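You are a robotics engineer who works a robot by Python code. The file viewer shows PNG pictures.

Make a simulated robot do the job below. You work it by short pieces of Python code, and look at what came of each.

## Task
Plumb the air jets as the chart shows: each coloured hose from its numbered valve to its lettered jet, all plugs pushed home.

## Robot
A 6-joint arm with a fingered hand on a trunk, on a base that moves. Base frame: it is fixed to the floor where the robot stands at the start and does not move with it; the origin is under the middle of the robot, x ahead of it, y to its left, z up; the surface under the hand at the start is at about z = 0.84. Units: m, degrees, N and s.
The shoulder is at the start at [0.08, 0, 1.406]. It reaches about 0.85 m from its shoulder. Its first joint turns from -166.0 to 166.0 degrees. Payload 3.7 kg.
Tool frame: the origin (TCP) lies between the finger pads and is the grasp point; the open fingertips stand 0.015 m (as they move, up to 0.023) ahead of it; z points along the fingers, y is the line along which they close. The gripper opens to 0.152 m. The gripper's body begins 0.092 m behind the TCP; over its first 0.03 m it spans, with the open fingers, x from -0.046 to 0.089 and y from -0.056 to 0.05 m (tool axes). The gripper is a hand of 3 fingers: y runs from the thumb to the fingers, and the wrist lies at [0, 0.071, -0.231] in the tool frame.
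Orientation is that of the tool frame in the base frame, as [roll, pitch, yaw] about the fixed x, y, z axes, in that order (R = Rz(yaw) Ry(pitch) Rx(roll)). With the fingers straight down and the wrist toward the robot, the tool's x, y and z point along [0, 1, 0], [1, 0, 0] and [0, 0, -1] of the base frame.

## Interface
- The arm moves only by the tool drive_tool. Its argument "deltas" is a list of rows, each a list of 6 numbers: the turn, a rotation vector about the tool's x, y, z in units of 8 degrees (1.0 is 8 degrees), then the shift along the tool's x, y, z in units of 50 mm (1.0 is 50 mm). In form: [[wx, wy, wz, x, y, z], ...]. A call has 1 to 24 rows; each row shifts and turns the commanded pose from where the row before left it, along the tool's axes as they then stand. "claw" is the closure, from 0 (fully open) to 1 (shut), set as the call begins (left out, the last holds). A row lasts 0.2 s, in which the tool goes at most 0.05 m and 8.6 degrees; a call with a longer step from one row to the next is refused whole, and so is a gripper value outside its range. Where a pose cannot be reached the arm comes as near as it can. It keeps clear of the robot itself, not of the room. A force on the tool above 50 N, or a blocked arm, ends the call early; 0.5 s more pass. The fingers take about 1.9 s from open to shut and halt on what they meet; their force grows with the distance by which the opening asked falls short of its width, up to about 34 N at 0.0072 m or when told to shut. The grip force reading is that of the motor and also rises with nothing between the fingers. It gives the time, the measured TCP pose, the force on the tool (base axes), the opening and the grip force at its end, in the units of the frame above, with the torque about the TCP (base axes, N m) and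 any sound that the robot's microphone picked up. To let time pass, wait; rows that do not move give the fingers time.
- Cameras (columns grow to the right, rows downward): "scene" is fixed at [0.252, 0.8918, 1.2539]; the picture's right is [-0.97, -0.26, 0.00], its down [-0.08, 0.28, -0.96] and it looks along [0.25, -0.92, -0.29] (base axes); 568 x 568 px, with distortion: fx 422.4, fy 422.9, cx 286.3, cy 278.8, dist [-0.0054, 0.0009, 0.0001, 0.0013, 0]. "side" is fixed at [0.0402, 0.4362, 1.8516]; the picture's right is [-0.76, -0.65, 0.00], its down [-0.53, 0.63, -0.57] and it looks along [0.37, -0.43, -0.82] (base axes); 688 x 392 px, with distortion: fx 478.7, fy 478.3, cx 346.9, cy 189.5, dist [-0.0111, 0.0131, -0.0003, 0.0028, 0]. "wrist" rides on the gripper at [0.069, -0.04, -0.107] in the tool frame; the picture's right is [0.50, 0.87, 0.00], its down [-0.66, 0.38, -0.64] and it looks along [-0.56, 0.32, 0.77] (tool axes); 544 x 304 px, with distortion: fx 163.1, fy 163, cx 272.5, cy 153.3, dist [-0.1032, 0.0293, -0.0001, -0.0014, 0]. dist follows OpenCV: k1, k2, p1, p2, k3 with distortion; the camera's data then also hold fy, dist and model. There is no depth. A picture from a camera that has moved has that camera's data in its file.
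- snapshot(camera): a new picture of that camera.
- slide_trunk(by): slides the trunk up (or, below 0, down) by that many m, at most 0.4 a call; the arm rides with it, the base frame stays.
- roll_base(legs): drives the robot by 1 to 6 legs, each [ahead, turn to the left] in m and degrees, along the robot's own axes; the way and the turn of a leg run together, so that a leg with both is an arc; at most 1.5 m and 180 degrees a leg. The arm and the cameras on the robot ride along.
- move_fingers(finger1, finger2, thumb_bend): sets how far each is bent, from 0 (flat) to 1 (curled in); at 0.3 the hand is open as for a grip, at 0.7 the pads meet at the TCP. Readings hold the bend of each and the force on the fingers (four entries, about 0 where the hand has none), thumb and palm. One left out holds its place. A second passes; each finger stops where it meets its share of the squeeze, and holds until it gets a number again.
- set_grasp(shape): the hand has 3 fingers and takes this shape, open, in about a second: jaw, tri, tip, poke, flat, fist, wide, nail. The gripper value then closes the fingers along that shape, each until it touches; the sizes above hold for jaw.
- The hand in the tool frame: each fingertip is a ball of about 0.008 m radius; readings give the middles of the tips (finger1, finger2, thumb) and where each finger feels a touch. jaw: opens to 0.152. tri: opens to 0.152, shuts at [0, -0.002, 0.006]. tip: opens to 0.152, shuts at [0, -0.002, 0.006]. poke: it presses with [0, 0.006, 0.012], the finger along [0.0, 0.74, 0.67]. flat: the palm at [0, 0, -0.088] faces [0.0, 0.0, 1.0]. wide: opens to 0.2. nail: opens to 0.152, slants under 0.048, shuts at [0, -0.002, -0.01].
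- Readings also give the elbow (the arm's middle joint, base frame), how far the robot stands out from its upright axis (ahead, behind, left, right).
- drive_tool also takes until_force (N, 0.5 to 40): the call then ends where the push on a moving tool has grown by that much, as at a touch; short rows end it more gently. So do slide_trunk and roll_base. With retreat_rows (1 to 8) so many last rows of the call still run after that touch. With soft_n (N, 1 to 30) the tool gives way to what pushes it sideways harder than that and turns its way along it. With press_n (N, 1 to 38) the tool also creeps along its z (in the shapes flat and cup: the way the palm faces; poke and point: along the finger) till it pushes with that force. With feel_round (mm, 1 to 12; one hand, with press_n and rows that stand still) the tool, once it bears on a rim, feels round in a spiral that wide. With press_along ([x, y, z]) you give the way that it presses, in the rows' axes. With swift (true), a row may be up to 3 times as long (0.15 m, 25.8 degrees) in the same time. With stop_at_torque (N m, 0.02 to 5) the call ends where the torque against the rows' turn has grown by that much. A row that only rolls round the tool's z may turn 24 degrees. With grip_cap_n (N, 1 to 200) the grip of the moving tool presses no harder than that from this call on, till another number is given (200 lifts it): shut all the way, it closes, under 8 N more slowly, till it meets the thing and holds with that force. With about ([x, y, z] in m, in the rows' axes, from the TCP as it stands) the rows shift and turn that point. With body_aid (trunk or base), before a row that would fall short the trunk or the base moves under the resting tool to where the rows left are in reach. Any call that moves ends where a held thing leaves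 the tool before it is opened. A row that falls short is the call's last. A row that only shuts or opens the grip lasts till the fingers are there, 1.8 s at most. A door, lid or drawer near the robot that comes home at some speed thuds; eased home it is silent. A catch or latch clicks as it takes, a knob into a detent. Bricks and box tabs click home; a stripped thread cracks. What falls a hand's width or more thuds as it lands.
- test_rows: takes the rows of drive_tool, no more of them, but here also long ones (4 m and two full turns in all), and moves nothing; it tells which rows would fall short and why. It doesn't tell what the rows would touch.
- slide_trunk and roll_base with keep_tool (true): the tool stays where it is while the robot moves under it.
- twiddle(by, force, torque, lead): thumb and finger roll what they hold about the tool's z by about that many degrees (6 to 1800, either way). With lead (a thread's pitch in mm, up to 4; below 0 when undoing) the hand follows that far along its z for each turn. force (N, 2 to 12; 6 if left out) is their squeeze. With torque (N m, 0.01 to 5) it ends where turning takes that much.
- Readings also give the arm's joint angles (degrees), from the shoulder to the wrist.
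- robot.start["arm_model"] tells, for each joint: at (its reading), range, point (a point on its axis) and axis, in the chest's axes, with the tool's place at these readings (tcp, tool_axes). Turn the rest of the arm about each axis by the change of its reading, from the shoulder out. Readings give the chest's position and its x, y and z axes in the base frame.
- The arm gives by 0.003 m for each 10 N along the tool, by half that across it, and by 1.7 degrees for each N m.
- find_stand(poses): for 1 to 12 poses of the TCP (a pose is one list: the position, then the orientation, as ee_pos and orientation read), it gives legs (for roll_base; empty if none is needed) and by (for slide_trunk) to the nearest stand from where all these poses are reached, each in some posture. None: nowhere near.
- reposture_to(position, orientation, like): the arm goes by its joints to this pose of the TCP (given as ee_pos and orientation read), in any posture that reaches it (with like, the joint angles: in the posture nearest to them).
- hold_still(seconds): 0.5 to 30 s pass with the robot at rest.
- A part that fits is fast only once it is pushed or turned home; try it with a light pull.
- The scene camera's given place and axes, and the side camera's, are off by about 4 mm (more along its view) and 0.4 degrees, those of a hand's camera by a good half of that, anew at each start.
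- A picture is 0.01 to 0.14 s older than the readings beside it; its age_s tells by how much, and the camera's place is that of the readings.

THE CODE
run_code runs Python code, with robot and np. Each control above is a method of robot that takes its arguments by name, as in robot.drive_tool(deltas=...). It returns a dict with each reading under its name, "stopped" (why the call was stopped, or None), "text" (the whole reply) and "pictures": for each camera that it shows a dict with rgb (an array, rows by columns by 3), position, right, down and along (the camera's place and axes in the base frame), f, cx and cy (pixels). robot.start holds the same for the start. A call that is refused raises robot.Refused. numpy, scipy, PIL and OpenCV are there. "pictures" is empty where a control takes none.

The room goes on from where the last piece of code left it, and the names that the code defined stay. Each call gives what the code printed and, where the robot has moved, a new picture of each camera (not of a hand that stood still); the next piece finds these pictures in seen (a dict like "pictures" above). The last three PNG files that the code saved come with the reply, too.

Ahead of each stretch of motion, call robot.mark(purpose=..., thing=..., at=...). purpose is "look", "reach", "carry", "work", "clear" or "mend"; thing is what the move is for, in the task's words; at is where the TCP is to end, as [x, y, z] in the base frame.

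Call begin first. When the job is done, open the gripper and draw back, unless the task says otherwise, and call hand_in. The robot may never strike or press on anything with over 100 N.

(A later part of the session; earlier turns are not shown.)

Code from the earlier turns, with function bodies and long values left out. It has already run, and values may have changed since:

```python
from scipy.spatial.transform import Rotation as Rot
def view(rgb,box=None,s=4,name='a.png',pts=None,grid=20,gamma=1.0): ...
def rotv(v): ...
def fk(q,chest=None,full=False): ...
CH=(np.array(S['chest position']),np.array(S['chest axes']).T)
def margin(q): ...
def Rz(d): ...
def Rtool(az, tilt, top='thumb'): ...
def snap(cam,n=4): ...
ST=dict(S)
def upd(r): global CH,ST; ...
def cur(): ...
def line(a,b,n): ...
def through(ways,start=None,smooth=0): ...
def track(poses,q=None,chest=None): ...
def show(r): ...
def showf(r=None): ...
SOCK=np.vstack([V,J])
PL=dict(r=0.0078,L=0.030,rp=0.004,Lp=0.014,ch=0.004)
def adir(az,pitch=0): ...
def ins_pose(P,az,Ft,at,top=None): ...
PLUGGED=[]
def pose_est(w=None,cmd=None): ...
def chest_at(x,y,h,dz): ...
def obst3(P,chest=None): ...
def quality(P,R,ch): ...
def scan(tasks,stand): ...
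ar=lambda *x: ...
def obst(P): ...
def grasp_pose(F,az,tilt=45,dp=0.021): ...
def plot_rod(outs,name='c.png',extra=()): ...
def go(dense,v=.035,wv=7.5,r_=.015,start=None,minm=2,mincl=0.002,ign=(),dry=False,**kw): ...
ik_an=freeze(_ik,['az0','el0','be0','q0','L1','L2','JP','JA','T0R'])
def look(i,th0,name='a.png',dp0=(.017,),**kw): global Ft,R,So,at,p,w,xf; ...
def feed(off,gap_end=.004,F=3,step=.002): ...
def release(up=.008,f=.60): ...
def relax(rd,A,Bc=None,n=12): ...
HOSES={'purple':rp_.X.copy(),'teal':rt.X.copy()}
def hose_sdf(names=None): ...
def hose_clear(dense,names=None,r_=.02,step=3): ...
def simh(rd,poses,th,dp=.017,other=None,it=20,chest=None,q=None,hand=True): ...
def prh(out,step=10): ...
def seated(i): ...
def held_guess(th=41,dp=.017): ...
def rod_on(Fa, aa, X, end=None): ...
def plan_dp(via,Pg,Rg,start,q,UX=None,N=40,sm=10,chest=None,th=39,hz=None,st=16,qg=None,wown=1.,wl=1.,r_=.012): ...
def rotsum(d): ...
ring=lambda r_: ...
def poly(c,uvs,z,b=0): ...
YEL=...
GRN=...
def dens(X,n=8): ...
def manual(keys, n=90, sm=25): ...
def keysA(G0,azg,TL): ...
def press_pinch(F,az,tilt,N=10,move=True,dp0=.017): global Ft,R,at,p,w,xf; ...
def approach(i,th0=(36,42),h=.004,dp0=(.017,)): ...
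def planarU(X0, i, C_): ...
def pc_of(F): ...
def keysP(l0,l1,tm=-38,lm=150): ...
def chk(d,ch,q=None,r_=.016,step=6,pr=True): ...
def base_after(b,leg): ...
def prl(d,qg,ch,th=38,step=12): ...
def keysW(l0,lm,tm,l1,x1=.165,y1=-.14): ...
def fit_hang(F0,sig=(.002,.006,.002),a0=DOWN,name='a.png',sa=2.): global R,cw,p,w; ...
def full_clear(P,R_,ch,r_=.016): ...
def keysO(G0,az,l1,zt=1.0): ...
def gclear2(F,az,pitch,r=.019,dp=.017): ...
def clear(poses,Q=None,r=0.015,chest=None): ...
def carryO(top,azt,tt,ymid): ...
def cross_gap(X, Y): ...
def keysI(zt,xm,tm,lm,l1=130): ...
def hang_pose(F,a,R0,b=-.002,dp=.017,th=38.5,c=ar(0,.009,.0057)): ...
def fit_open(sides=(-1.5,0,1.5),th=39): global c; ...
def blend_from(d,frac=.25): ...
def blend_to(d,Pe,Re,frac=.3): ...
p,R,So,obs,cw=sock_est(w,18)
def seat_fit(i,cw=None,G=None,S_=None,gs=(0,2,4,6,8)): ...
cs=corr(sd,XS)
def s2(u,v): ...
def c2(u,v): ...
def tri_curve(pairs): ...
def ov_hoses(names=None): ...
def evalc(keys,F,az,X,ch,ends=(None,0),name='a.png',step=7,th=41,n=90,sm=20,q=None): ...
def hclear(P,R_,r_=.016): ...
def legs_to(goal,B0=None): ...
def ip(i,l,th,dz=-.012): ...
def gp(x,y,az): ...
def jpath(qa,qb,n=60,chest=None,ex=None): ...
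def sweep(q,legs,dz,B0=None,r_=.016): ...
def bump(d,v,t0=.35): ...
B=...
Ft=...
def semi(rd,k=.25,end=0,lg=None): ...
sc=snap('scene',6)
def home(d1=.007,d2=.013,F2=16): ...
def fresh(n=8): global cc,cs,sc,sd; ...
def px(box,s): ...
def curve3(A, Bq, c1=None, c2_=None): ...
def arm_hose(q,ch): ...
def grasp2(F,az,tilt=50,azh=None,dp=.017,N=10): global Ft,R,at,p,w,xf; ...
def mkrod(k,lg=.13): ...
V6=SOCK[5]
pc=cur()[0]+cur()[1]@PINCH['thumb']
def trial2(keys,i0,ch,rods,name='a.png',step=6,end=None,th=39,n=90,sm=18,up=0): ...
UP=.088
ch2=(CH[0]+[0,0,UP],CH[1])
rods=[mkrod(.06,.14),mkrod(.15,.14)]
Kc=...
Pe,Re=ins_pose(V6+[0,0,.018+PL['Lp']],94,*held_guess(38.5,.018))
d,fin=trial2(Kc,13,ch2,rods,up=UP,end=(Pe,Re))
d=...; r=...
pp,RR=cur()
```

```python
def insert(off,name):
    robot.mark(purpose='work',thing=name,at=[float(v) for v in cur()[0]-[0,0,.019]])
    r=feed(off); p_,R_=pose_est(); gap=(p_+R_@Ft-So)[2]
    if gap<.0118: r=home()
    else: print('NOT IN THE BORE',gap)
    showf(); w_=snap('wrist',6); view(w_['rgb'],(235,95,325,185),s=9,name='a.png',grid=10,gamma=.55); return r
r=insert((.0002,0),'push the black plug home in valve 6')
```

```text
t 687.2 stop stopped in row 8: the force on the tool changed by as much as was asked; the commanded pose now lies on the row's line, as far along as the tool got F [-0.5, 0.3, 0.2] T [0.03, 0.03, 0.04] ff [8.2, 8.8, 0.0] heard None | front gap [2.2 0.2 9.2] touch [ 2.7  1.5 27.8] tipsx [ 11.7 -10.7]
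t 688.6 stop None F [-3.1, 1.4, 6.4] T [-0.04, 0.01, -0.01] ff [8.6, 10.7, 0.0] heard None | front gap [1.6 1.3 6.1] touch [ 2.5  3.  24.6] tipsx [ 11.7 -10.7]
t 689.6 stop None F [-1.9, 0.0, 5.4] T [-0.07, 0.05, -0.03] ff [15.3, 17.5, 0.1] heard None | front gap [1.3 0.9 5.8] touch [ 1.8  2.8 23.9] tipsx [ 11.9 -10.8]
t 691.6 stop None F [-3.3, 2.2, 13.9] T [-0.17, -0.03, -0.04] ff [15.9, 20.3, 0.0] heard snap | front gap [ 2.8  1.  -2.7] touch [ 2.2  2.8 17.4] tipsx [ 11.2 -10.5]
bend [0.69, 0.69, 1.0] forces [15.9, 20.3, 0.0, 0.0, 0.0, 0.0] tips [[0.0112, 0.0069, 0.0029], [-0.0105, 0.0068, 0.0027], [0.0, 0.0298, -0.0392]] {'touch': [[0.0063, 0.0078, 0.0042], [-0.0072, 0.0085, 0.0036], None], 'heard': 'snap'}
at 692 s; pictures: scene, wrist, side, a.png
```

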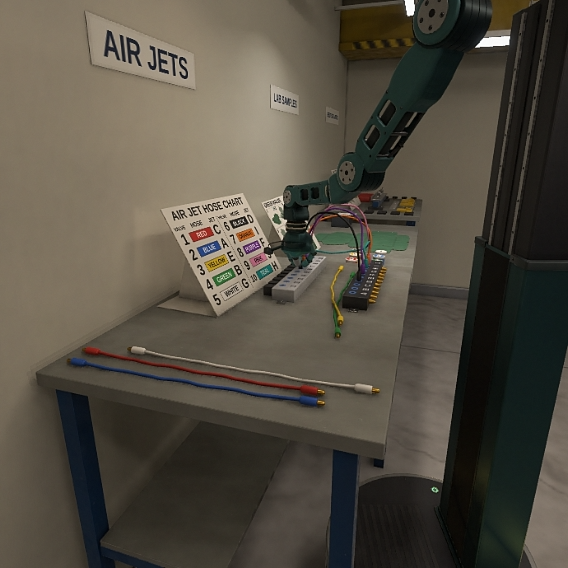

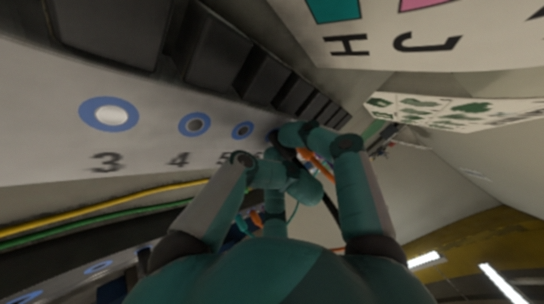

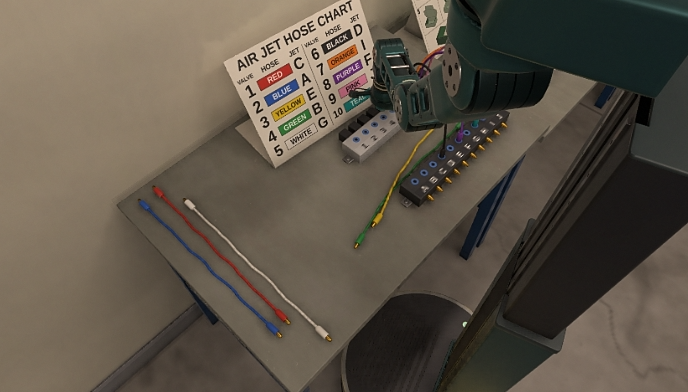

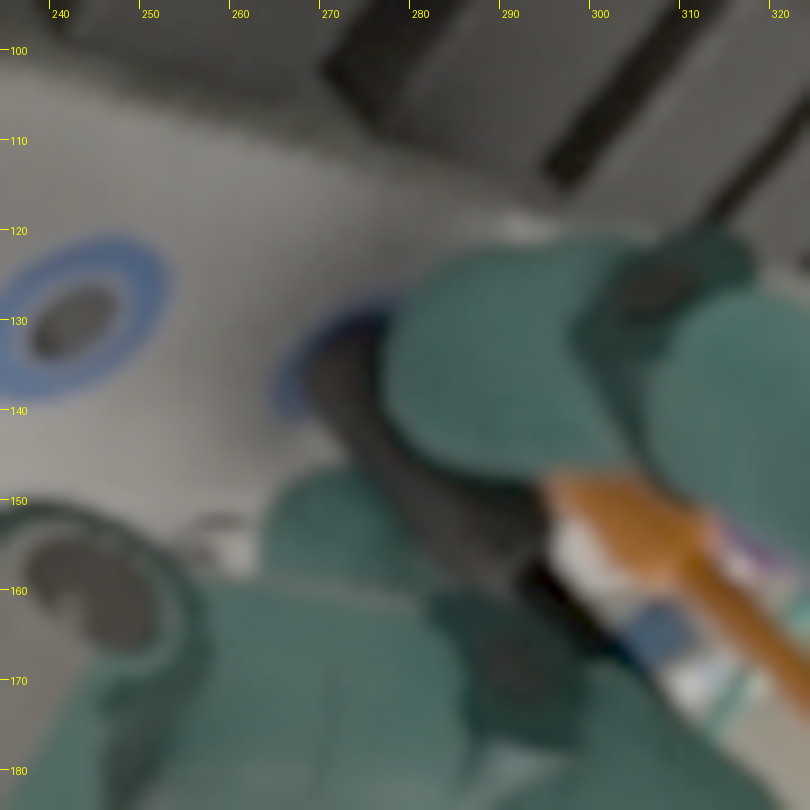

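```python
PLUGGED.append(5)
Xk=fin[1].copy(); Xk[:,2]-=np.linspace(.03,0,len(Xk)); HOSES['black']=Xk; hzf=hose_sdf()
def obst2(P):
    o=obst(P)
    if PLUGGED:
        So_=SOCK[PLUGGED]; d_=np.hypot(P[:,None,0]-So_[:,0],P[:,None,1]-So_[:,1])-0.0068; h=P[:,None,2]-(So_[:,2]+0.032)
        o['plugs']=(np.hypot(np.maximum(d_,0),np.maximum(h,0))+np.minimum(np.maximum(d_,h),0)).min(1)
    return o
_obst2=obst2
for l in (290,295,300,305,310):
    for th in (42,48):
        P_,R_=ins_pose(SOCK[4]+[0,0,-.003],l,*held_guess(th,.016))
        print(l,th,hclear(P_,R_),[(dz,round(quality(P_-[0,0,.009],R_,chest_at(*B,dz))[0])) for dz in (.068,.04,.01,-.02,-.05)],np.round(quality(P_,R_,chest_at(*B,.01))[1]) if quality(P_,R_,chest_at(*B,.01))[1] is not None else '')
```

```text
290 42 (-0.007, 36, {'valve': 0.002, 'plugs': -0.003}) [(0.068, -99), (0.04, -99), (0.01, -99), (-0.02, -99), (-0.05, -99)] 
290 48 (-0.004, 36, {'valve': 0.002, 'plugs': -0.003}) [(0.068, -99), (0.04, -99), (0.01, -99), (-0.02, -99), (-0.05, -99)] 
295 42 (-0.005, 37, {'valve': 0.002, 'plugs': 0.0}) [(0.068, -99), (0.04, -99), (0.01, -99), (-0.02, -99), (-0.05, -99)] 
295 48 (-0.01, 37, {'valve': 0.002, 'plugs': 0.0}) [(0.068, -99), (0.04, -99), (0.01, -99), (-0.02, -99), (-0.05, -99)] 
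300 42 (-0.009, 37, {'valve': 0.002, 'plugs': 0.003}) [(0.068, -99), (0.04, -99), (0.01, -99), (-0.02, -99), (-0.05, -99)] 
300 48 (-0.012, 37, {'valve': 0.002, 'plugs': 0.002}) [(0.068, -99), (0.04, -99), (0.01, -99), (-0.02, -99), (-0.05, -99)] 
305 42 (-0.002, 37, {'valve': 0.002, 'plugs': 0.006}) [(0.068, -99), (0.04, -99), (0.01, -99), (-0.02, -99), (-0.05, -99)] 
305 48 (-0.002, 37, {'valve': 0.002, 'plugs': 0.005}) [(0.068, -99), (0.04, -99), (0.01, -99), (-0.02, -99), (-0.05, -99)] 
310 42 (-0.001, 9, {'valve': 0.002, 'plugs': 0.006}) [(0.068, -99), (0.04, -99), (0.01, -99), (-0.02, -99), (-0.05, -99)] 
310 48 (0.002, 9, {'valve': 0.002, 'plugs': 0.004}) [(0.068, -99), (0.04, -99), (0.01, -99), (-0.02, -99), (-0.05, -99)]
at 692 s; pictures: none, as the robot has not moved
```

```python
for l in (295,305):
    P_,R_=ins_pose(SOCK[4]+[0,0,-.012],l,*held_guess(46,.016))
    for dz in (.01,-.05,-.1,-.15): print(l,dz,np.round(ik_an(P_,R_,chest_at(*B,dz),lim=False)).tolist())
Fw=ar(.774,.195,.8465)
for st in [(.12,-.12,0),(.12,-.18,0),(.12,-.24,0),(.16,-.15,0),(.16,-.22,0),(.08,-.24,0)]:
    print(st); scan([('white',)+gp(.774,.195,-1),('V5 308',)+ip(4,308,47),('V5 308 h',)+ip(4,308,42,.07)],st)
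```

```text
295 0.01 []
295 -0.05 []
295 -0.1 []
295 -0.15 []
305 0.01 []
305 -0.05 []
305 -0.1 []
305 -0.15 []
(0.12, -0.12, 0)
  white                  dz -0.19..-0.08 best 31 at -0.12 [-44.  31.  54. -95. -45. -82.]
  V5 308                 dz -0.15..-0.12 best 5 at -0.15 [  39.   53.   47.    2. -107. -166.]
  V5 308 h               dz -0.08..+0.02 best 5 at -0.05 [  38.   48.   55.    0. -105. -166.]
(0.12, -0.18, 0)
  white                  dz -0.22..-0.15 best 26 at -0.19 [-49.  39.  54. -87. -50. -94.]
  V5 308                 dz -0.12..-0.01 best 10 at -0.08 [  34.   43.   53.    2. -102. -161.]
  V5 308 h               dz -0.01..+0.07 best 11 at +0.02 [  33.   39.   58.    1.  -99. -161.]
(0.12, -0.24, 0)
  white                  dz -0.29..-0.22 best 21 at -0.26 [-53.  51.  45. -86. -54. -97.]
  V5 308                 dz -0.08..+0.02 best 16 at -0.01 [  28.   37.   49.    3.  -92. -156.]
  V5 308 h               dz -0.01..+0.07 best 17 at +0.07 [  27.   32.   60.    1.  -94. -155.]
(0.16, -0.15, 0)
  white                  dz -0.19..-0.08 best 31 at -0.12 [-50.  29.  56. -93. -51. -85.]
  V5 308                 dz -0.08..-0.01 best 5 at -0.08 [  39.   39.   60.    2. -106. -167.]
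  V5 308 h               dz -0.01..+0.07 best 5 at -0.01 [  39.   36.   71.    0. -109. -166.]
(0.16, -0.22, 0)
  white                  dz -0.26..-0.15 best 28 at -0.19 [-55.  41.  51. -89. -56. -92.]
  V5 308                 dz -0.05..+0.02 best 11 at -0.01 [  32.   31.   60.    2.  -98. -160.]
  V5 308 h               dz +0.02..+0.07 best 12 at +0.07 [  32.   27.   69.    1.  -98. -159.]
(0.08, -0.24, 0)
  white                  dz -0.36..-0.29 best 13 at -0.33 [ -50.   60.   41.  -81.  -51. -104.]
  V5 308                 dz -0.12..-0.05 best 18 at -0.05 [  26.   46.   39.    3.  -91. -154.]
  V5 308 h               dz -0.05..+0.07 best 18 at +0.07 [  25.   42.   41.    1.  -85. -153.]
at 692 s; pictures: none, as the robot has not moved
```

```python
from scipy.optimize import minimize
def legs3(goal,B0=None,hw=1.,n=2,xmax=.135):
    B0=B0 or (CH[0][0],CH[0][1],np.degrees(np.arctan2(CH[1][1,0],CH[1][0,0]))); best=None; rng=np.random.default_rng(0)
    def f(x):
        b=B0; pen=0
        for k in range(n):
            for t in (.5,1): pen+=max(0,base_after(b,(x[2*k]*t,x[2*k+1]*100*t))[0]-xmax)**2*1e3
            b=base_after(b,(x[2*k],x[2*k+1]*100))
        return 3e3*((b[0]-goal[0])**2+(b[1]-goal[1])**2)+hw*((b[2]-goal[2])/30)**2+sum(np.hypot(x[2*k]*4,x[2*k+1]*1.5) for k in range(n))+pen
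    for t in range(25):
        o=minimize(f,rng.normal(0,1,2*n)*np.tile([.2,.6],n),method='Nelder-Mead',options=dict(maxiter=3000,xatol=1e-4,fatol=1e-6))
        if best is None or o.fun<best.fun: best=o
    L=[[round(float(best.x[2*k]),3),round(float(best.x[2*k+1]*100),1)] for k in range(n)]; b=B0
    for l in L: b=base_after(b,l)
    return L,np.round(b,3),round(best.fun,2)
for n in (2,3): print(legs3((.125,-.21,10),n=n,hw=.3))
```

```text
([[0.038, 85.1], [-0.207, -26.3]], array([ 0.121, -0.21 , 72.71 ]), np.float64(3.59))
([[0.031, 69.4], [-0.217, 0.3], [0.023, -54.1]], array([ 0.123, -0.209, 29.51 ]), np.float64(2.87))
at 692 s; pictures: none, as the robot has not moved
```

```python
G_=SOCK[16]
def keysG(pc,az0_=105,l1=130,S_=G_,zt=1.07):
    dy=S_[1]-G_[1]
    return [(pc,az0_,45),(pc+[-.02,-.04,.07],az0_+3,20),(ar(.37,-.10+dy*.6,.975),120,-25),(ar(.325,-.21+dy,1.03),138,-52),(ar(.31,-.31+dy,zt),148,-60),(ar(.31,-.40+dy,zt),148,-60),(ar(.315,-.44+dy,1.02),140,-52),(ar(.336,-.433+dy,.955),l1+2,-42),(S_+[0,0,.05],l1,-40)]
def bestdz(d,st,dzs=(.068,.03,-.01,-.05,-.09,-.13)):
    out=[]
    for dz in dzs:
        ch=chest_at(*st,dz); m,q,_=quality(*d[len(d)//2],ch)
        if q is None: out.append(-99); continue
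        h=len(d)//2; Qd=np.vstack([track(d[:h+1][::-1],q=q,chest=ch)[::-1],track(d[h+1:],q=q,chest=ch)])
        if np.isnan(Qd).any(): out.append(-99); continue
        col=min(float(obst3(fk(x,ch,True)[2][2:3],ch)['column'][0]-.06) for x in Qd[::2])
        out.append(int(min(min(margin(x) for x in Qd),Qd[:,2].min()-22,col*500)))
    return out
dG=manual(keysG(ar(.455,.015,.849)),n=40,sm=4)
dgr=manual([(ar(.371,.003,.849),100,48),(ar(.39,.15,.88),90,48),(ar(.42,.33,.85),85,48)],n=12,sm=2)
dye=manual([(ar(.373,-.067,.849),97,48),(ar(.37,.15,.88),92,48),(ar(.36,.33,.85),92,48)],n=12,sm=2)
for st in [(-.05,-.2,10),(-.12,-.15,10),(-.12,-.22,10),(-.12,-.3,20),(-.05,-.3,20),(-.18,-.25,10)]:
    print(st,'G rest',bestdz(dG[10:],st),'tail',bestdz(dG[:11],st),'grn',bestdz(dgr,st),'yel',bestdz(dye,st))
```

```text
(-0.05, -0.2, 10) G rest [-5, -99, -99, -99, -99, -99] tail [-99, -99, -99, -99, -99, -99] grn [-99, -99, -99, -99, 10, 10] yel [-99, -99, -99, 3, 3, 3]
(-0.12, -0.15, 10) G rest [-2, -10, -99, -99, -99, -99] tail [-99, -99, -99, -99, -99, -99] grn [-99, -99, -99, -99, -99, 5] yel [-99, -99, -99, -99, 0, 0]
(-0.12, -0.22, 10) G rest [-1, -9, -99, -99, -99, -99] tail [-99, -99, -99, -99, -99, -99] grn [-99, -99, -99, -99, -99, -99] yel [-99, -99, -99, -99, -99, 1]
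(-0.12, -0.3, 20) G rest [0, -99, -99, -99, -99, -99] tail [-99, -99, -99, -99, -99, -99] grn [-99, -99, -99, -99, -99, -99] yel [-99, -99, -99, -99, -99, -99]
(-0.05, -0.3, 20) G rest [-7, -99, -99, -99, -99, -99] tail [-99, -99, -99, -99, -18, -23] grn [-99, -99, -99, -99, -99, -99] yel [-99, -99, -99, -99, -99, 6]
(-0.18, -0.25, 10) G rest [3, -4, -99, -99, -99, -99] tail [-99, -99, -99, -99, -99, -99] grn [-99, -99, -99, -99, -99, -99] yel [-99, -99, -99, -99, -99, -99]
at 692 s; pictures: none, as the robot has not moved
```

```python
dzs=(.068,.01,-.05,-.11,-.17,-.23,-.29)
def bb(d,st):
    v=bestdz(d,st,dzs); j=int(np.argmax(v)); return '%3d@%+.2f'%(v[j],dzs[j])
def pick_line(x,y,az,tilt=47): return manual([(ar(x,y,.849)-adir(az)*.017,az,tilt),(ar(x,y,.88)-adir(az)*.017,az,tilt)],n=3,sm=0)
dG2=manual(keysG(ar(.455,.015,.849),zt=1.05),n=40,sm=4)
for x in (.05,-.03,-.11,-.19):
    for y in (-.2,-.28,-.36,-.44):
        st=(x,y,10); print(st,'G',bb(dG[14:],st),'t100',bb(pick_line(.48,.04,100),st),'t110',bb(pick_line(.42,.02,110),st),'t120',bb(pick_line(.35,-.01,120),st),'grn',bb(dgr,st),'yel',bb(dye,st))
```

```text
(0.05, -0.2, 10) G -99@+0.07 t100  15@-0.29 t110   6@-0.29 t120   0@-0.29 grn  12@-0.29 yel   6@-0.29
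(0.05, -0.28, 10) G -99@+0.07 t100  26@-0.05 t110  16@+0.01 t120   8@-0.29 grn  25@-0.11 yel  15@-0.23
(0.05, -0.36, 10) G -99@+0.07 t100  36@-0.11 t110  26@-0.05 t120  17@+0.01 grn  21@-0.29 yel  23@-0.17
(0.05, -0.44, 10) G -99@+0.07 t100  44@-0.17 t110  35@-0.11 t120  27@-0.05 grn -99@+0.07 yel -99@+0.07
(-0.03, -0.2, 10) G -15@+0.07 t100  14@-0.11 t110   5@-0.29 t120 -99@+0.07 grn  13@-0.29 yel   7@-0.29
(-0.03, -0.28, 10) G -22@+0.07 t100  24@-0.11 t110  13@-0.11 t120   5@-0.29 grn  22@-0.17 yel  16@-0.29
(-0.03, -0.36, 10) G -16@+0.07 t100  32@-0.17 t110  22@-0.11 t120  13@-0.05 grn  12@-0.29 yel  25@-0.29
(-0.03, -0.44, 10) G -99@+0.07 t100  38@-0.29 t110  30@-0.17 t120  21@-0.11 grn -99@+0.07 yel -99@+0.07
(-0.11, -0.2, 10) G  -2@+0.07 t100  14@-0.23 t110   3@-0.17 t120 -99@+0.07 grn  12@-0.29 yel   7@-0.29
(-0.11, -0.28, 10) G   0@+0.07 t100  21@-0.29 t110  11@-0.23 t120   2@-0.29 grn  15@-0.29 yel  16@-0.29
(-0.11, -0.36, 10) G   0@+0.07 t100  16@-0.29 t110  19@-0.23 t120  10@-0.29 grn -99@+0.07 yel -99@+0.07
(-0.11, -0.44, 10) G -99@+0.07 t100 -99@+0.07 t110  12@-0.29 t120  17@-0.23 grn -99@+0.07 yel -99@+0.07
(-0.19, -0.2, 10) G   3@+0.07 t100 -99@+0.07 t110 -99@+0.07 t120 -99@+0.07 grn -99@+0.07 yel   7@-0.29
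(-0.19, -0.28, 10) G   4@+0.07 t100 -99@+0.07 t110 -99@+0.07 t120   0@-0.29 grn -99@+0.07 yel -99@+0.07
(-0.19, -0.36, 10) G   4@+0.07 t100 -99@+0.07 t110 -99@+0.07 t120 -99@+0.07 grn -99@+0.07 yel -99@+0.07
(-0.19, -0.44, 10) G   4@+0.07 t100 -99@+0.07 t110 -99@+0.07 t120 -99@+0.07 grn -99@+0.07 yel -99@+0.07
at 692 s; pictures: none, as the robot has not moved
```

```python
def keysG2(pc,az0_,zt,l1,lm,tm,xm=.305,S_=G_):
    dy=S_[1]-G_[1]
    return [(pc,az0_,45),(pc+[-.02,-.04,.07],az0_+3,20),(ar(.385,-.10+dy*.6,.96),az0_+15,-20),(ar(xm+.03,-.21+dy,zt-.015),(az0_+15+lm)/2,tm+6),(ar(xm,-.31+dy,zt),lm,tm),(ar(xm,-.39+dy,zt),(2*lm+l1)/3,tm),(ar(.32,-.432+dy,zt-.025),(lm+3*l1)/4,tm/2-21),(ar(.342,-.432+dy,.95),l1,-41),(S_+[0,0,.05],l1,-40)]
pc0=ar(.455,.015,.849)
for (zt,l1,lm,tm) in ((1.01,130,150,-50),(1.01,225,195,-50),(1.0,130,145,-48)):
    dG=manual(keysG2(pc0,105,zt,l1,lm,tm),n=40,sm=4)
    print(zt,l1,'hand-hose',min(hclear(*x)[:2] for x in dG),hclear(*ins_pose(G_-[0,0,.003],l1,*held_guess(39,.016))))
    for st in [(.02,-.2,10),(-.03,-.2,10),(-.03,-.28,10),(-.07,-.24,10),(-.11,-.28,10)]: print('  ',st,bestdz(dG[14:],st,(.068,)),bestdz(dG[6:15],st,(.068,0.,-.05)))
# the hose: white from valve 5 with its tail at pc0
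V5=SOCK[4]; a105=adir(105); Fw0=pc0+a105*.017-[0,0,.0025]
Xw=np.array([Fw0-a105*.1+[0,0,.015],Fw0-a105*.2+[0,0,.07],Fw0-a105*.3+[0,0,.11],V5+a105*.03+[0,0,.08],V5+[0,0,.03],V5-[0,0,.015]])
for k in (.06,.2):
    rd=semi(rod_on(Fw0,a105,Xw),k,0,.14); relax(rd,(Fw0,a105),seated(4),8)
    dG=manual(keysG2(pc0,105,1.01,130,150,-50),n=60,sm=8); o=simh(rd,dG,39,other=seated(4),hand=False)
    print([(round(x[0][1],2),cross_gap(x[2],HOSES['black']),cross_gap(x[2],HOSES['purple'])) for x in o[30::3]])
plot_rod(o[::5]+[o[-1]],'a.png',extra=list(HOSES.values()))
```

```text
1.01 130 hand-hose (-0.008, 3) (0.005, 9, {'jet': 0.001, 'plugs': 0.007})
   (0.02, -0.2, 10) [-29] [-2, -99, -99]
   (-0.03, -0.2, 10) [-3] [-2, -99, -99]
   (-0.03, -0.28, 10) [-15] [2, -99, -99]
   (-0.07, -0.24, 10) [0] [1, -99, -99]
   (-0.11, -0.28, 10) [1] [-99, -6, -99]
1.01 225 hand-hose (0.011, 2) (-0.005, 22, {'jet': 0.001, 'plugs': 0.007})
   (0.02, -0.2, 10) [-22] [-3, -99, -99]
   (-0.03, -0.2, 10) [-4] [-3, -99, -99]
   (-0.03, -0.28, 10) [-16] [0, -99, -99]
   (-0.07, -0.24, 10) [-2] [0, -99, -99]
   (-0.11, -0.28, 10) [0] [-99, -8, -99]
1.0 130 hand-hose (-0.006, 3) (0.005, 9, {'jet': 0.001, 'plugs': 0.007})
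   (0.02, -0.2, 10) [-23] [-1, -99, -99]
   (-0.03, -0.2, 10) [-2] [-1, -99, -99]
   (-0.03, -0.28, 10) [-9] [3, -10, -99]
   (-0.07, -0.24, 10) [0] [2, -99, -99]
   (-0.11, -0.28, 10) [2] [-99, -5, -99]
[(np.float64(-0.2), None, None), (np.float64(-0.23), None, None), (np.float64(-0.26), None, None), (np.float64(-0.29), None, None), (np.float64(-0.33), None, None), (np.float64(-0.36), None, None), (np.float64(-0.39), 0.057, None), (np.float64(-0.41), 0.035, None), (np.float64(-0.42), 0.018, None), (np.float64(-0.42), 0.008, 0.052)]
[(np.float64(-0.2), None, None), (np.float64(-0.23), None, None), (np.float64(-0.26), None, None), (np.float64(-0.29), None, None), (np.float64(-0.33), 0.069, None), (np.float64(-0.36), 0.047, None), (np.float64(-0.39), 0.039, None), (np.float64(-0.41), 0.034, 0.141), (np.float64(-0.42), 0.03, 0.053), (np.float64(-0.42), 0.027, 0.015)]
at 692 s; pictures: a.png
```

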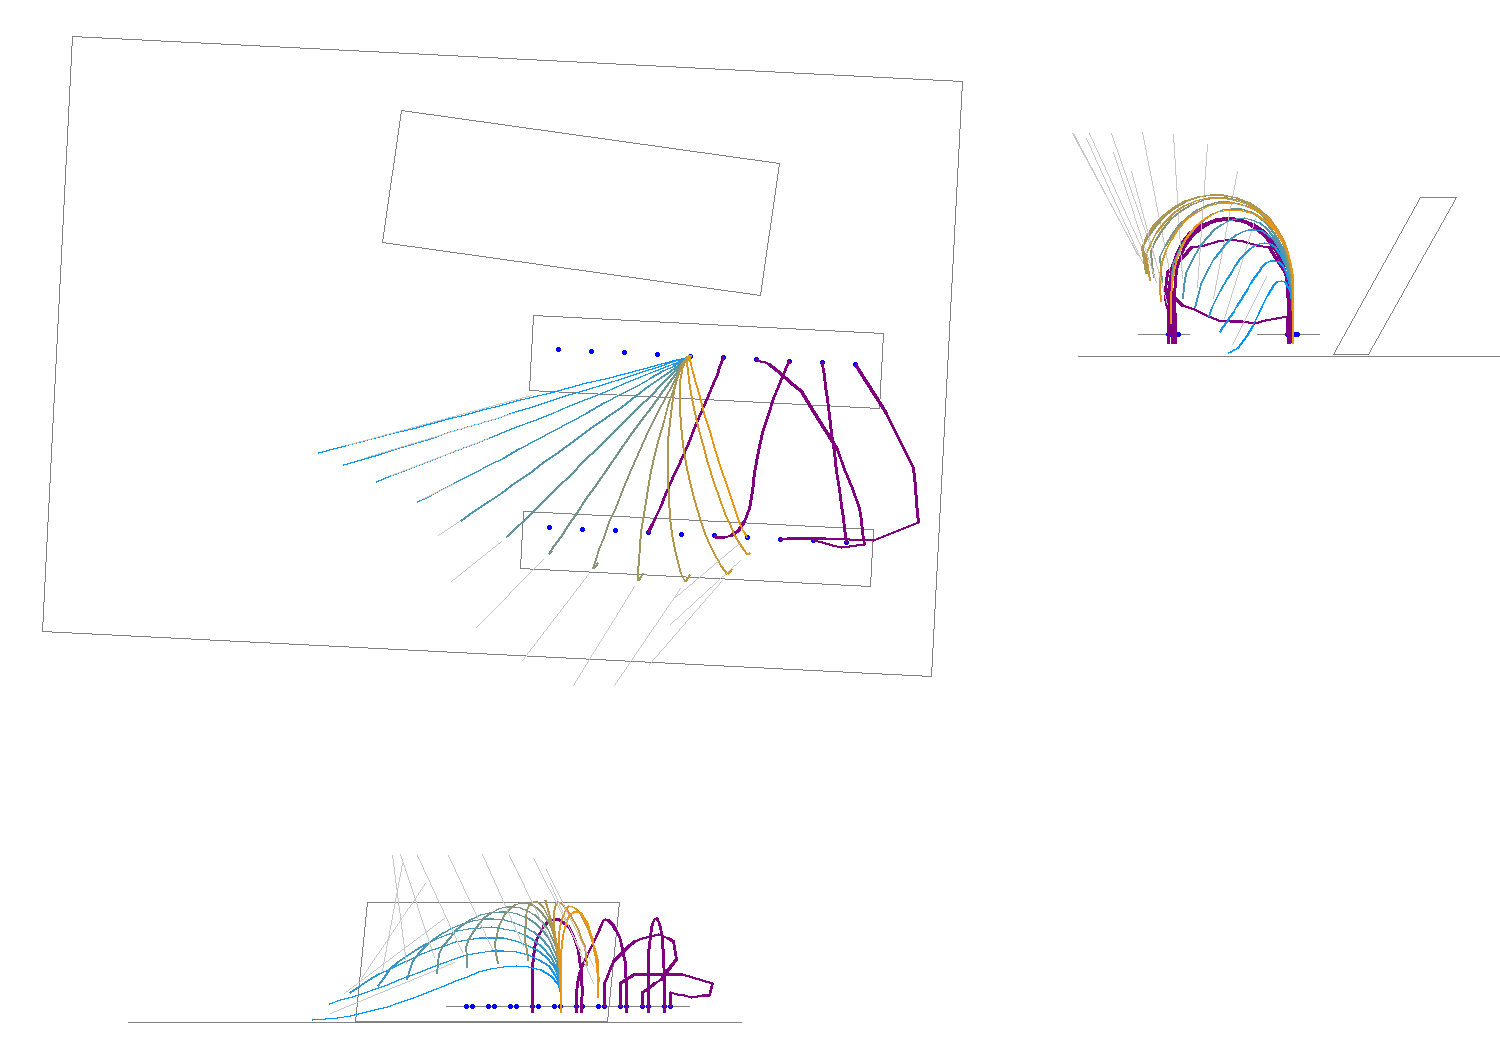

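```python
def colgap(b):
    Rh=Rz(b[2])[:2,:2]; Cn=np.array([[-.06,.115],[-.06,-.115],[-.26,.115],[-.26,-.115]])@Rh.T+b[:2]
    g=(.25+(Cn[:,1]-.35)*.0505-Cn[:,0]).min()
    legs_=np.array([[.29,.30],[.24,-.61]]); return min(g,np.hypot(*(legs_-b[:2]).T).min()-.268-.035)
def legs3(goal,B0=None,hw=1.,n=2,gap=.035):
    B0=B0 or (CH[0][0],CH[0][1],np.degrees(np.arctan2(CH[1][1,0],CH[1][0,0]))); best=None; rng=np.random.default_rng(0)
    def f(x):
        b=B0; pen=0
        for k in range(n):
            for t in (.5,1): pen+=max(0,gap-colgap(np.array(base_after(b,(x[2*k]*t,x[2*k+1]*100*t)))))**2*3e3
            b=base_after(b,(x[2*k],x[2*k+1]*100))
        return 3e3*((b[0]-goal[0])**2+(b[1]-goal[1])**2)+hw*((b[2]-goal[2])/30)**2+sum(np.hypot(x[2*k]*4,x[2*k+1]*1.5) for k in range(n))+pen
    for t in range(10):
        o=minimize(f,rng.normal(0,1,2*n)*np.tile([.2,.6],n),method='BFGS')
        if best is None or o.fun<best.fun: best=o
    L=[[round(float(best.x[2*k]),3),round(float(best.x[2*k+1]*100),1)] for k in range(n)]; b=B0; g=9
    for l in L:
        g=min([g]+[colgap(np.array(base_after(b,(l[0]*t,l[1]*t)))) for t in np.linspace(0,1,10)]); b=base_after(b,l)
    return L,np.round(b,3),round(best.fun,2),round(g,3)
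for n in (2,3): print(legs3((.125,-.21,8),n=n,hw=1.))
```

```text
([[-0.332, -84.7], [0.432, 43.6]], array([  0.127,  -0.208, -27.19 ]), np.float64(5.09), np.float64(0.073))
([[-0.05, 68.0], [-0.232, -22.5], [0.143, -51.0]], array([ 0.124, -0.209,  8.41 ]), np.float64(2.99), np.float64(0.035))
at 692 s; pictures: none, as the robot has not moved
```

```python
legs,bend_,_,g=legs3((.125,-.21,8),n=3,hw=1.,gap=.06); print(legs,bend_,g)
st=tuple(bend_); chT=chest_at(*st,.068)
scan([('white',)+gp(.774,.195,-1)],st)
for dz in (-.19,-.21,-.23):
    ch=chest_at(*st,dz); q=min(ik_an(*gp(.774,.195,-1),ch),key=lambda x:np.abs(x[3:]-[-90,-50,-90]).sum()); print(dz,np.round(q),np.round(fk(q,ch,True)[2][2],3))
sol=ik_an(ar(.735,.185,1.215),Rtool(-1,51),chT); qt=min(sol,key=lambda x:np.abs(x[3:]-[-90,-50,-90]).sum()); print(np.round(qt),'elbow low',np.round(fk(qt,chest_at(*st,-.2),True)[2][2],3))
print(sweep(qt,legs,.068))
```

```text
[[-0.091, 67.7], [-0.214, -31.4], [0.176, -43.9]] [ 0.124 -0.209  6.31 ] 0.06
  white                  dz -0.26..-0.15 best 26 at -0.19 [-44.  43.  47. -90. -51. -89.]
-0.19 [-44.  43.  47. -90. -51. -89.] [ 0.367 -0.002  0.988]
-0.21 [-44.  42.  52. -86. -51. -96.] [ 0.366 -0.004  0.966]
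-0.23 [ -44.   42.   57.  -83.  -52. -101.] [ 0.366 -0.004  0.946]
[ -45.   39.   75.  -74.  -56. -119.] elbow low [ 0.354 -0.01   0.963]
({}, array([ 0.124, -0.209,  6.31 ]), [[0.67, 0.44, 1.22], [0.4, 0.61, 1.22], [0.08, 0.65, 1.22], [-0.17, 0.59, 1.22], [-0.05, 0.55, 1.22], [0.06, 0.48, 1.22], [0.14, 0.42, 1.22], [0.37, 0.39, 1.22], [0.59, 0.3, 1.22], [0.74, 0.18, 1.22]])
at 692 s; pictures: none, as the robot has not moved
```

```python
r=release(.005,.645)
p,R=cur(); p1=p+[0,.012,.02]; p2=p+[.003,.05,.045]
pre=through([(p1,R),(p2,R)],smooth=3); qs=track(pre)[-1]
dj=jpath(qs,qt,70,ex=[1,1,.9,1.2,1.3,1.1]); off=p2-dj[0][0]; rv=Rot.from_matrix(R@dj[0][1].T).as_rotvec()
dj=[(P+off*max(0,1-i/20),rotv(rv*max(0,1-i/20))@Rr) for i,(P,Rr) in enumerate(dj)]
d=pre+dj[1:]; print(np.round([x[0] for x in d[::8]],3).tolist()); print(rotsum(d),hose_clear(d,r_=.018,step=6)[:9])
print(go(d,v=.048,wv=8.3,dry=True,r_=.018,ign=('plugs',)) is not None)
```

```text
t 692.2 stop None F [-1.9, 1.3, 5.6] T [-0.08, -0.05, -0.05] ff [15.2, 18.0, 0.0] heard None | front gap [ 2.4  1.9 -1.8] touch [ 2.1  3.3 18. ] tipsx [ 11.2 -11.1]
bend [0.64, 0.64, 1.0] forces [0.0, 0.0, 0.0, 0.1, 0.0, 0.1] tips [[0.0167, 0.0098, 0.0056], [-0.0171, 0.0095, 0.006], [0.0, 0.0294, -0.0398]] {}
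[[0.554, -0.392, 0.889], [0.555, -0.364, 0.92], [0.593, -0.325, 0.943], [0.686, -0.264, 0.974], [0.763, -0.174, 1.008], [0.813, -0.061, 1.041], [0.83, 0.06, 1.069], [0.817, 0.176, 1.093], [0.783, 0.274, 1.116], [0.739, 0.354, 1.148], [0.687, 0.42, 1.196]]
267.2292027704722 [(-0.001, 8), (0.011, 4), (0.033, 4), (0.068, 6), (0.146, 6), (0.24, 6), (0.276, 16), (0.303, 16), (0.332, 16)]
rows 35 margin 17.9 step 13.5 q3min 59 {'table': (0.0588, 0, 4), 'valve': (0.0235, 0, 4), 'wall': (0.0578, 17, 5), 'chart': (-0.0104, 12, 9), 'plugs': (0.0021, 0, 4)} qend [ -45.   39.   75.  -74.  -56. -119.]
NOT DRIVEN {'chart': (-0.0104, 12, 9)}
False
at 693 s; pictures: scene, wrist, side
```

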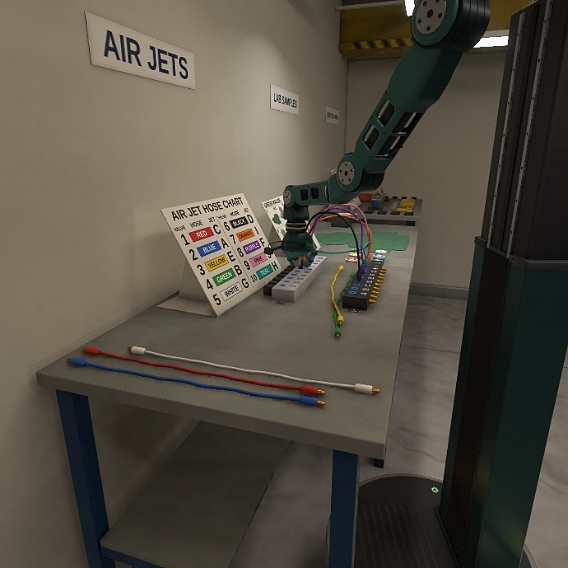

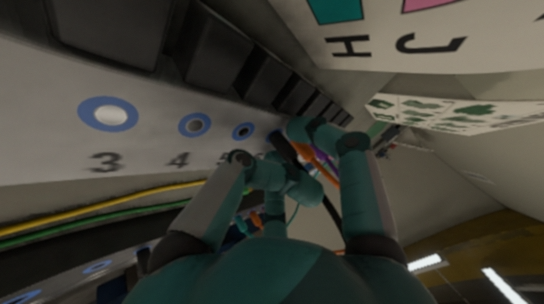

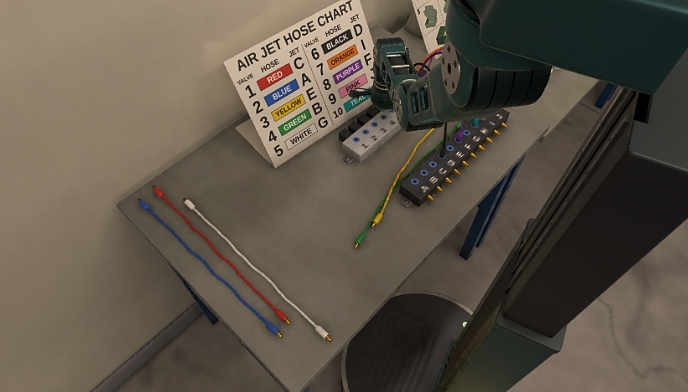

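```python
Pt,Rt=fk(qt,None,True)[:2]
dd,Q=plan_dp([ar(.565,-.2,1.0),ar(.60,.1,1.12)],Pt,Rt,(p2,R),qs,None,N=32,qg=qt,hz=hzf,r_=.018)
d=pre+dd[1:]; print(rotsum(d),hose_clear(d,r_=.018,step=6)[:9]); print(np.round(Q[::4]))
print(go(d,v=.048,wv=8.3,dry=True,r_=.018,ign=('plugs',)) is not None)
```

```text
dp cost 21.1
247.53855784345242 [(-0.001, 8), (0.011, 4), (0.033, 4), (0.056, 5), (0.08, 5), (0.106, 5), (0.132, 5), (0.159, 5), (0.188, 5)]
[[  49.   23.   73.    3.  -97.   52.]
 [  26.    9.   94.  -21. -104.   44.]
 [   3.    1.  102.  -43. -107.   33.]
 [ -17.   -2.  103.  -63. -108.   17.]
 [ -31.   -1.  102.  -81. -106.   -7.]
 [ -39.    5.  100.  -92.  -97.  -36.]
 [ -43.   14.   96.  -94.  -82.  -65.]
 [ -45.   27.   87.  -86.  -66.  -95.]]
rows 33 margin 7.0 step 13.8 q3min 59 {'table': (0.0586, 0, 4), 'valve': (0.0233, 0, 4), 'plugs': (0.0019, 0, 4)} qend [ -45.   39.   75.  -74.  -56. -119.]
True
at 693 s; pictures: scene, wrist, side
```

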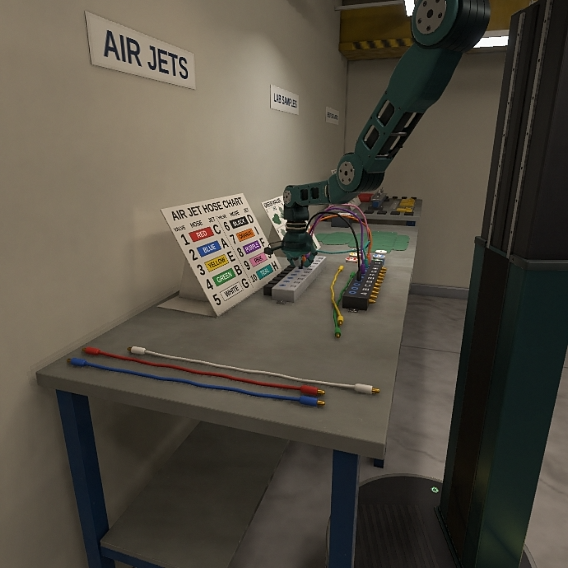

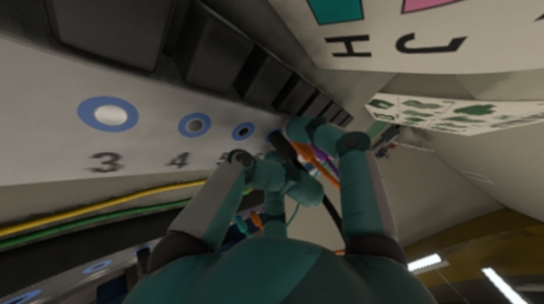

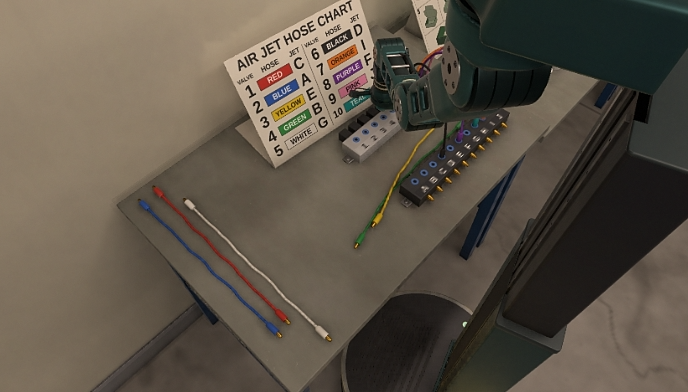

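```python
dsw=d
WHT=poly(cs,[s2(*u) for u in [(382,441),(440,500),(510,570),(575,640),(645,712),(720,775),(790,852),(860,912),(928,976),(993,1037)]],.843)+[.004,.006,0]
Fw=ar(.773,.195,.8465); azw=-1.
def eval1(keys,F,az,X,ch,end,name='a.png',step=8,th=43,n=100,sm=18,lg=.13,mu=1.,i0=0):
    d=blend_to(manual(keys,n=n,sm=sm),*end,.12); q=quality(*d[-1],ch)[1]
    if q is None: print('end unreachable'); return d,None
    Qr=track(d[::-1],q=q,chest=ch)[::-1]
    print('margins',np.round([margin(x) for x in Qr[::step]]),'q3min',np.round(np.nanmin(Qr[:,2])),'step',np.round(np.nanmax(np.abs(np.diff(Qr,axis=0)))),clear(d,Qr,.016,ch),'q0',np.round(Qr[0]),'qe',np.round(Qr[-1]))
    print('hoses',[hclear(*x)[:2] for x in d[-40::5]+[d[-1]]],'arm',min(arm_hose(q,ch) for q in Qr[::4] if not np.isnan(q).any()))
    rd=semi(rod_on(F,adir(az),X),2.,0,lg); rd.mu=mu; P0,R0=grasp_pose(F,az,50,.017); pre=line((P0,R0),d[0],max(2,int(np.linalg.norm(P0-d[0][0])/.012)))
    simh(rd,pre,th,hand=False,chest=ch,q=Qr[0]); o=simh(rd,d[::2]+[d[-1]]*3,th,chest=ch,q=Qr[0]); prh(o,step//2+2)
    plot_rod(o[::5]+[o[-1]],name,extra=list(HOSES.values())+[GRN,YEL]); return d,o
chW=chest_at(*st,.0)
Kw=[(ar(.756,.195,1.045),-1,50),(ar(.745,.15,1.13),-10,60),(ar(.71,.03,1.18),-32,58),(ar(.655,-.13,1.17),-53,42),(ar(.61,-.27,1.10),-62,8),(ar(.585,-.335,1.02),-58,-25),(ar(.565,-.36,.96),-54,-41),(V5+[0,0,.05],-54,-44)]
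endW=ins_pose(V5+[0,0,.018+PL['Lp']],306,*held_guess(44,.017))
d,o=eval1(Kw,Fw,azw,WHT[1:],chW,endW)
```

```text
margins [48. 57. 50. 42. 35. 28. 22. 16.  8.  1. -1.  3. 13.] q3min 50.0 step 3.0 {'valve': (0.0385, 99, 0), 'chart': (0.0446, 99, 12), 'plugs': (0.0167, 99, 0)} q0 [-44.  42.  50. -88. -51. -92.] qe [  39.   38.   56.    1.  -97. -158.]
hoses [(0.224, 3), (0.188, 3), (0.151, 3), (0.116, 5), (0.081, 7), (0.046, 7), (0.014, 7), (-0.01, 7), (0.001, 6)] arm 0.03
[0.755 0.195 1.056] kap  12.3 side  -0.4 hand 0.007 (0, 26) mid [0.561 0.203 0.925] tail [0.336 0.217 0.846] az  176 pitch  -6
[0.742 0.148 1.134] kap  12.7 side   0.1 hand 0.007 (0, 26) mid [0.577 0.177 0.971] tail [0.375 0.211 0.849] az  170 pitch -14
[0.719 0.07  1.174] kap  13.8 side   0.3 hand 0.007 (0, 26) mid [0.575 0.132 1.002] tail [0.401 0.199 0.853] az  159 pitch -24
[ 0.693 -0.017  1.188] kap  15.4 side   0.2 hand 0.008 (0, 26) mid [0.568 0.078 1.018] tail [0.426 0.18  0.854] az  144 pitch -29
[ 0.663 -0.106  1.182] kap  17.3 side  -0.1 hand 0.008 (0, 26) mid [0.559 0.019 1.022] tail [0.448 0.151 0.855] az  129 pitch -30
[ 0.638 -0.192  1.151] kap  20.0 side  -0.7 hand 0.009 (0, 26) mid [ 0.547 -0.04   1.015] tail [0.465 0.118 0.854] az  117 pitch -28
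[ 0.614 -0.273  1.106] kap  22.7 side  -1.6 hand 0.010 (0, 26) mid [ 0.537 -0.101  1.003] tail [0.478 0.077 0.853] az  108 pitch -25
[ 0.593 -0.335  1.033] kap  24.5 side  -4.7 hand 0.010 (0, 26) mid [ 0.527 -0.153  0.981] tail [0.483 0.044 0.851] az  101 pitch -18
[ 0.569 -0.372  0.945] kap  22.8 side -10.2 hand 0.010 (0, 26) mid [ 0.526 -0.186  0.94 ] tail [0.485 0.031 0.847] az  100 pitch  -8
[ 0.562 -0.378  0.922] kap  21.2 side -10.6 hand 0.009 (0, 26) mid [ 0.526 -0.19   0.93 ] tail [0.485 0.031 0.847] az  100 pitch  -7
at 693 s; pictures: a.png
```

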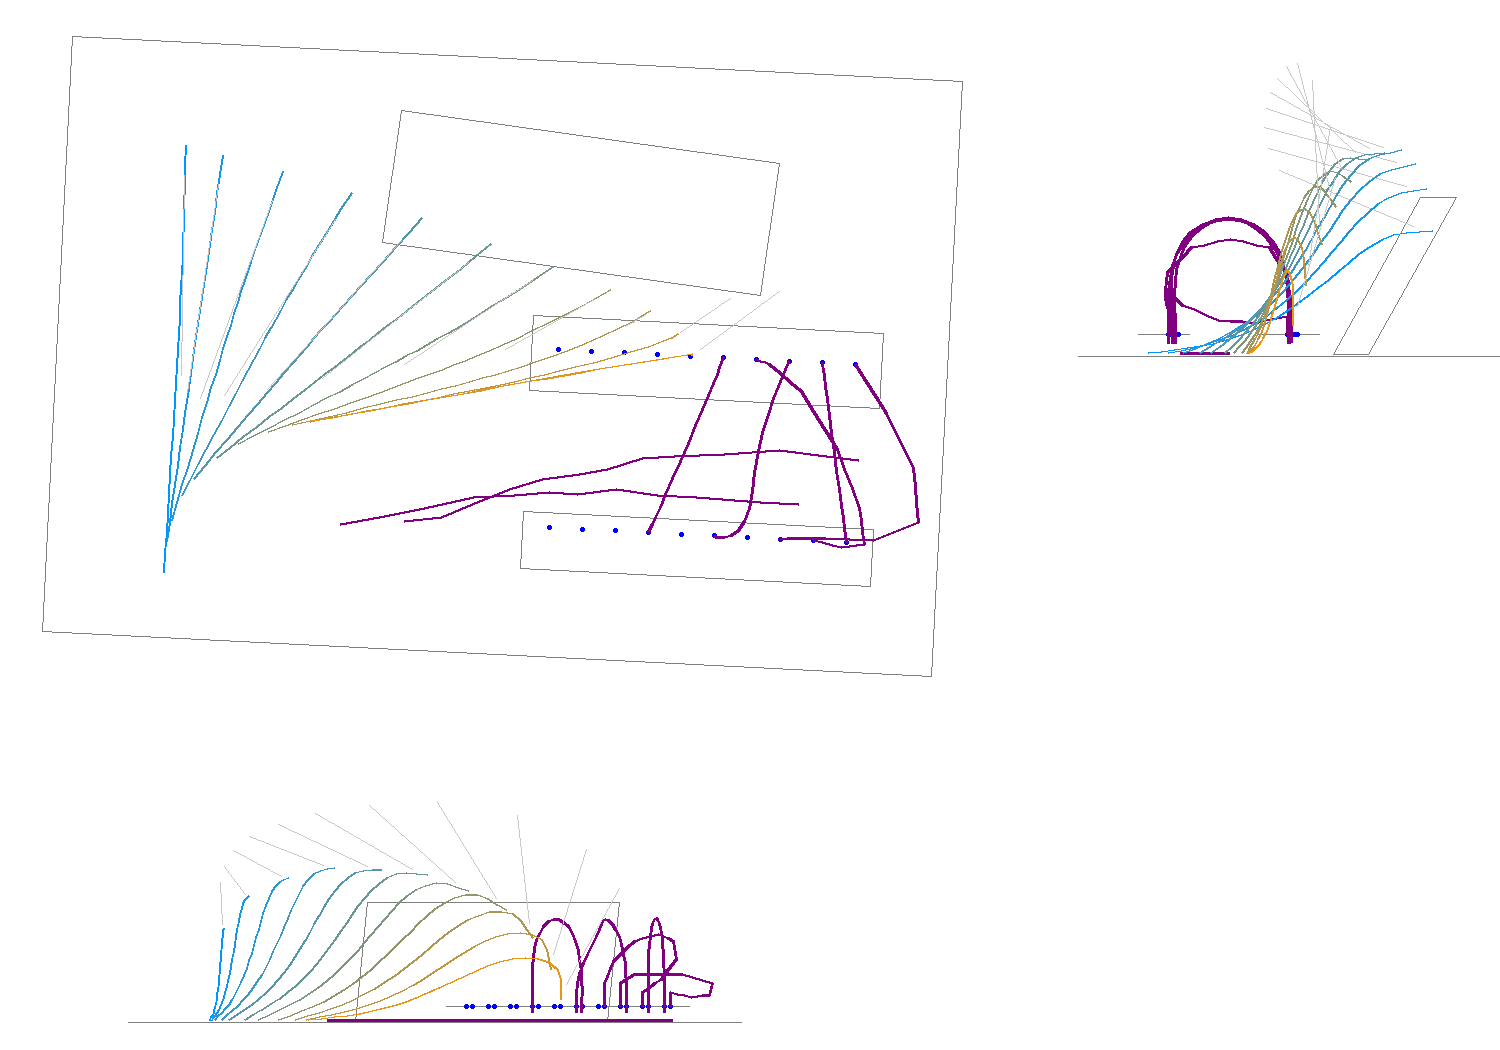

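```python
Kw=[(ar(.756,.195,1.045),-1,50),(ar(.715,.14,1.10),-12,55),(ar(.655,.0,1.13),-36,52),(ar(.605,-.17,1.14),-58,45),(ar(.595,-.32,1.13),-68,28),(ar(.595,-.385,1.07),-68,-2),(ar(.578,-.375,.985),-63,-32),(ar(.562,-.367,.95),-60,-42),(V5+[0,0,.05],-59,-44)]
endW=ins_pose(V5+[0,0,.018+PL['Lp']],301,*held_guess(44,.017))
d,o=eval1(Kw,Fw,azw,WHT[1:],chest_at(*st,.02),endW)
```

```text
margins [42. 53. 43. 34. 27. 23. 20. 18. 17. 13.  7.  8. 17.] q3min 44.0 step 4.0 {'valve': (0.0385, 99, 0), 'chart': (0.0507, 99, 12), 'plugs': (0.0176, 99, 0)} q0 [-44.  43.  44. -93. -51. -86.] qe [  40.   37.   52.    2.  -93. -154.]
hoses [(0.166, 3), (0.136, 3), (0.109, 3), (0.083, 3), (0.058, 3), (0.033, 3), (0.01, 5), (-0.013, 6), (-0.008, 37)] arm 0.044
[0.755 0.195 1.056] kap  12.3 side  -0.4 hand 0.007 (0, 26) mid [0.561 0.203 0.925] tail [0.336 0.217 0.846] az  176 pitch  -6
[0.71  0.129 1.11 ] kap  13.3 side  -0.1 hand 0.007 (0, 26) mid [0.543 0.17  0.954] tail [0.336 0.215 0.847] az  168 pitch  -8
[0.672 0.042 1.132] kap  14.1 side   0.3 hand 0.008 (0, 26) mid [0.52  0.121 0.975] tail [0.337 0.209 0.849] az  154 pitch -15
[ 0.64  -0.049  1.144] kap  15.0 side   0.3 hand 0.008 (0, 26) mid [0.512 0.063 0.987] tail [0.36  0.187 0.851] az  140 pitch -19
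[ 0.613 -0.144  1.149] kap  16.1 side   0.2 hand 0.008 (0, 26) mid [ 0.512 -0.007  0.995] tail [0.394 0.144 0.852] az  128 pitch -21
[ 0.601 -0.243  1.146] kap  18.0 side   0.1 hand 0.008 (0, 26) mid [ 0.52  -0.087  1.001] tail [0.431 0.078 0.853] az  118 pitch -24
[ 0.597 -0.338  1.125] kap  20.7 side  -0.1 hand 0.009 (0, 26) mid [ 0.529 -0.166  1.002] tail [0.46  0.008 0.853] az  111 pitch -24
[ 0.593 -0.389  1.047] kap  22.9 side  -1.2 hand 0.010 (0, 26) mid [ 0.525 -0.207  0.981] tail [ 0.467 -0.017  0.85 ] az  106 pitch -16
[ 0.569 -0.38   0.946] kap  15.1 side   0.3 hand 0.008 (0, 26) mid [ 0.489 -0.22   0.96 ] tail [ 0.466 -0.018  0.846] az   95 pitch  -7
[ 0.561 -0.379  0.922] kap  16.5 side   3.2 hand 0.008 (0, 26) mid [ 0.46  -0.229  0.944] tail [ 0.466 -0.017  0.846] az   79 pitch  -6
at 693 s; pictures: a.png
```

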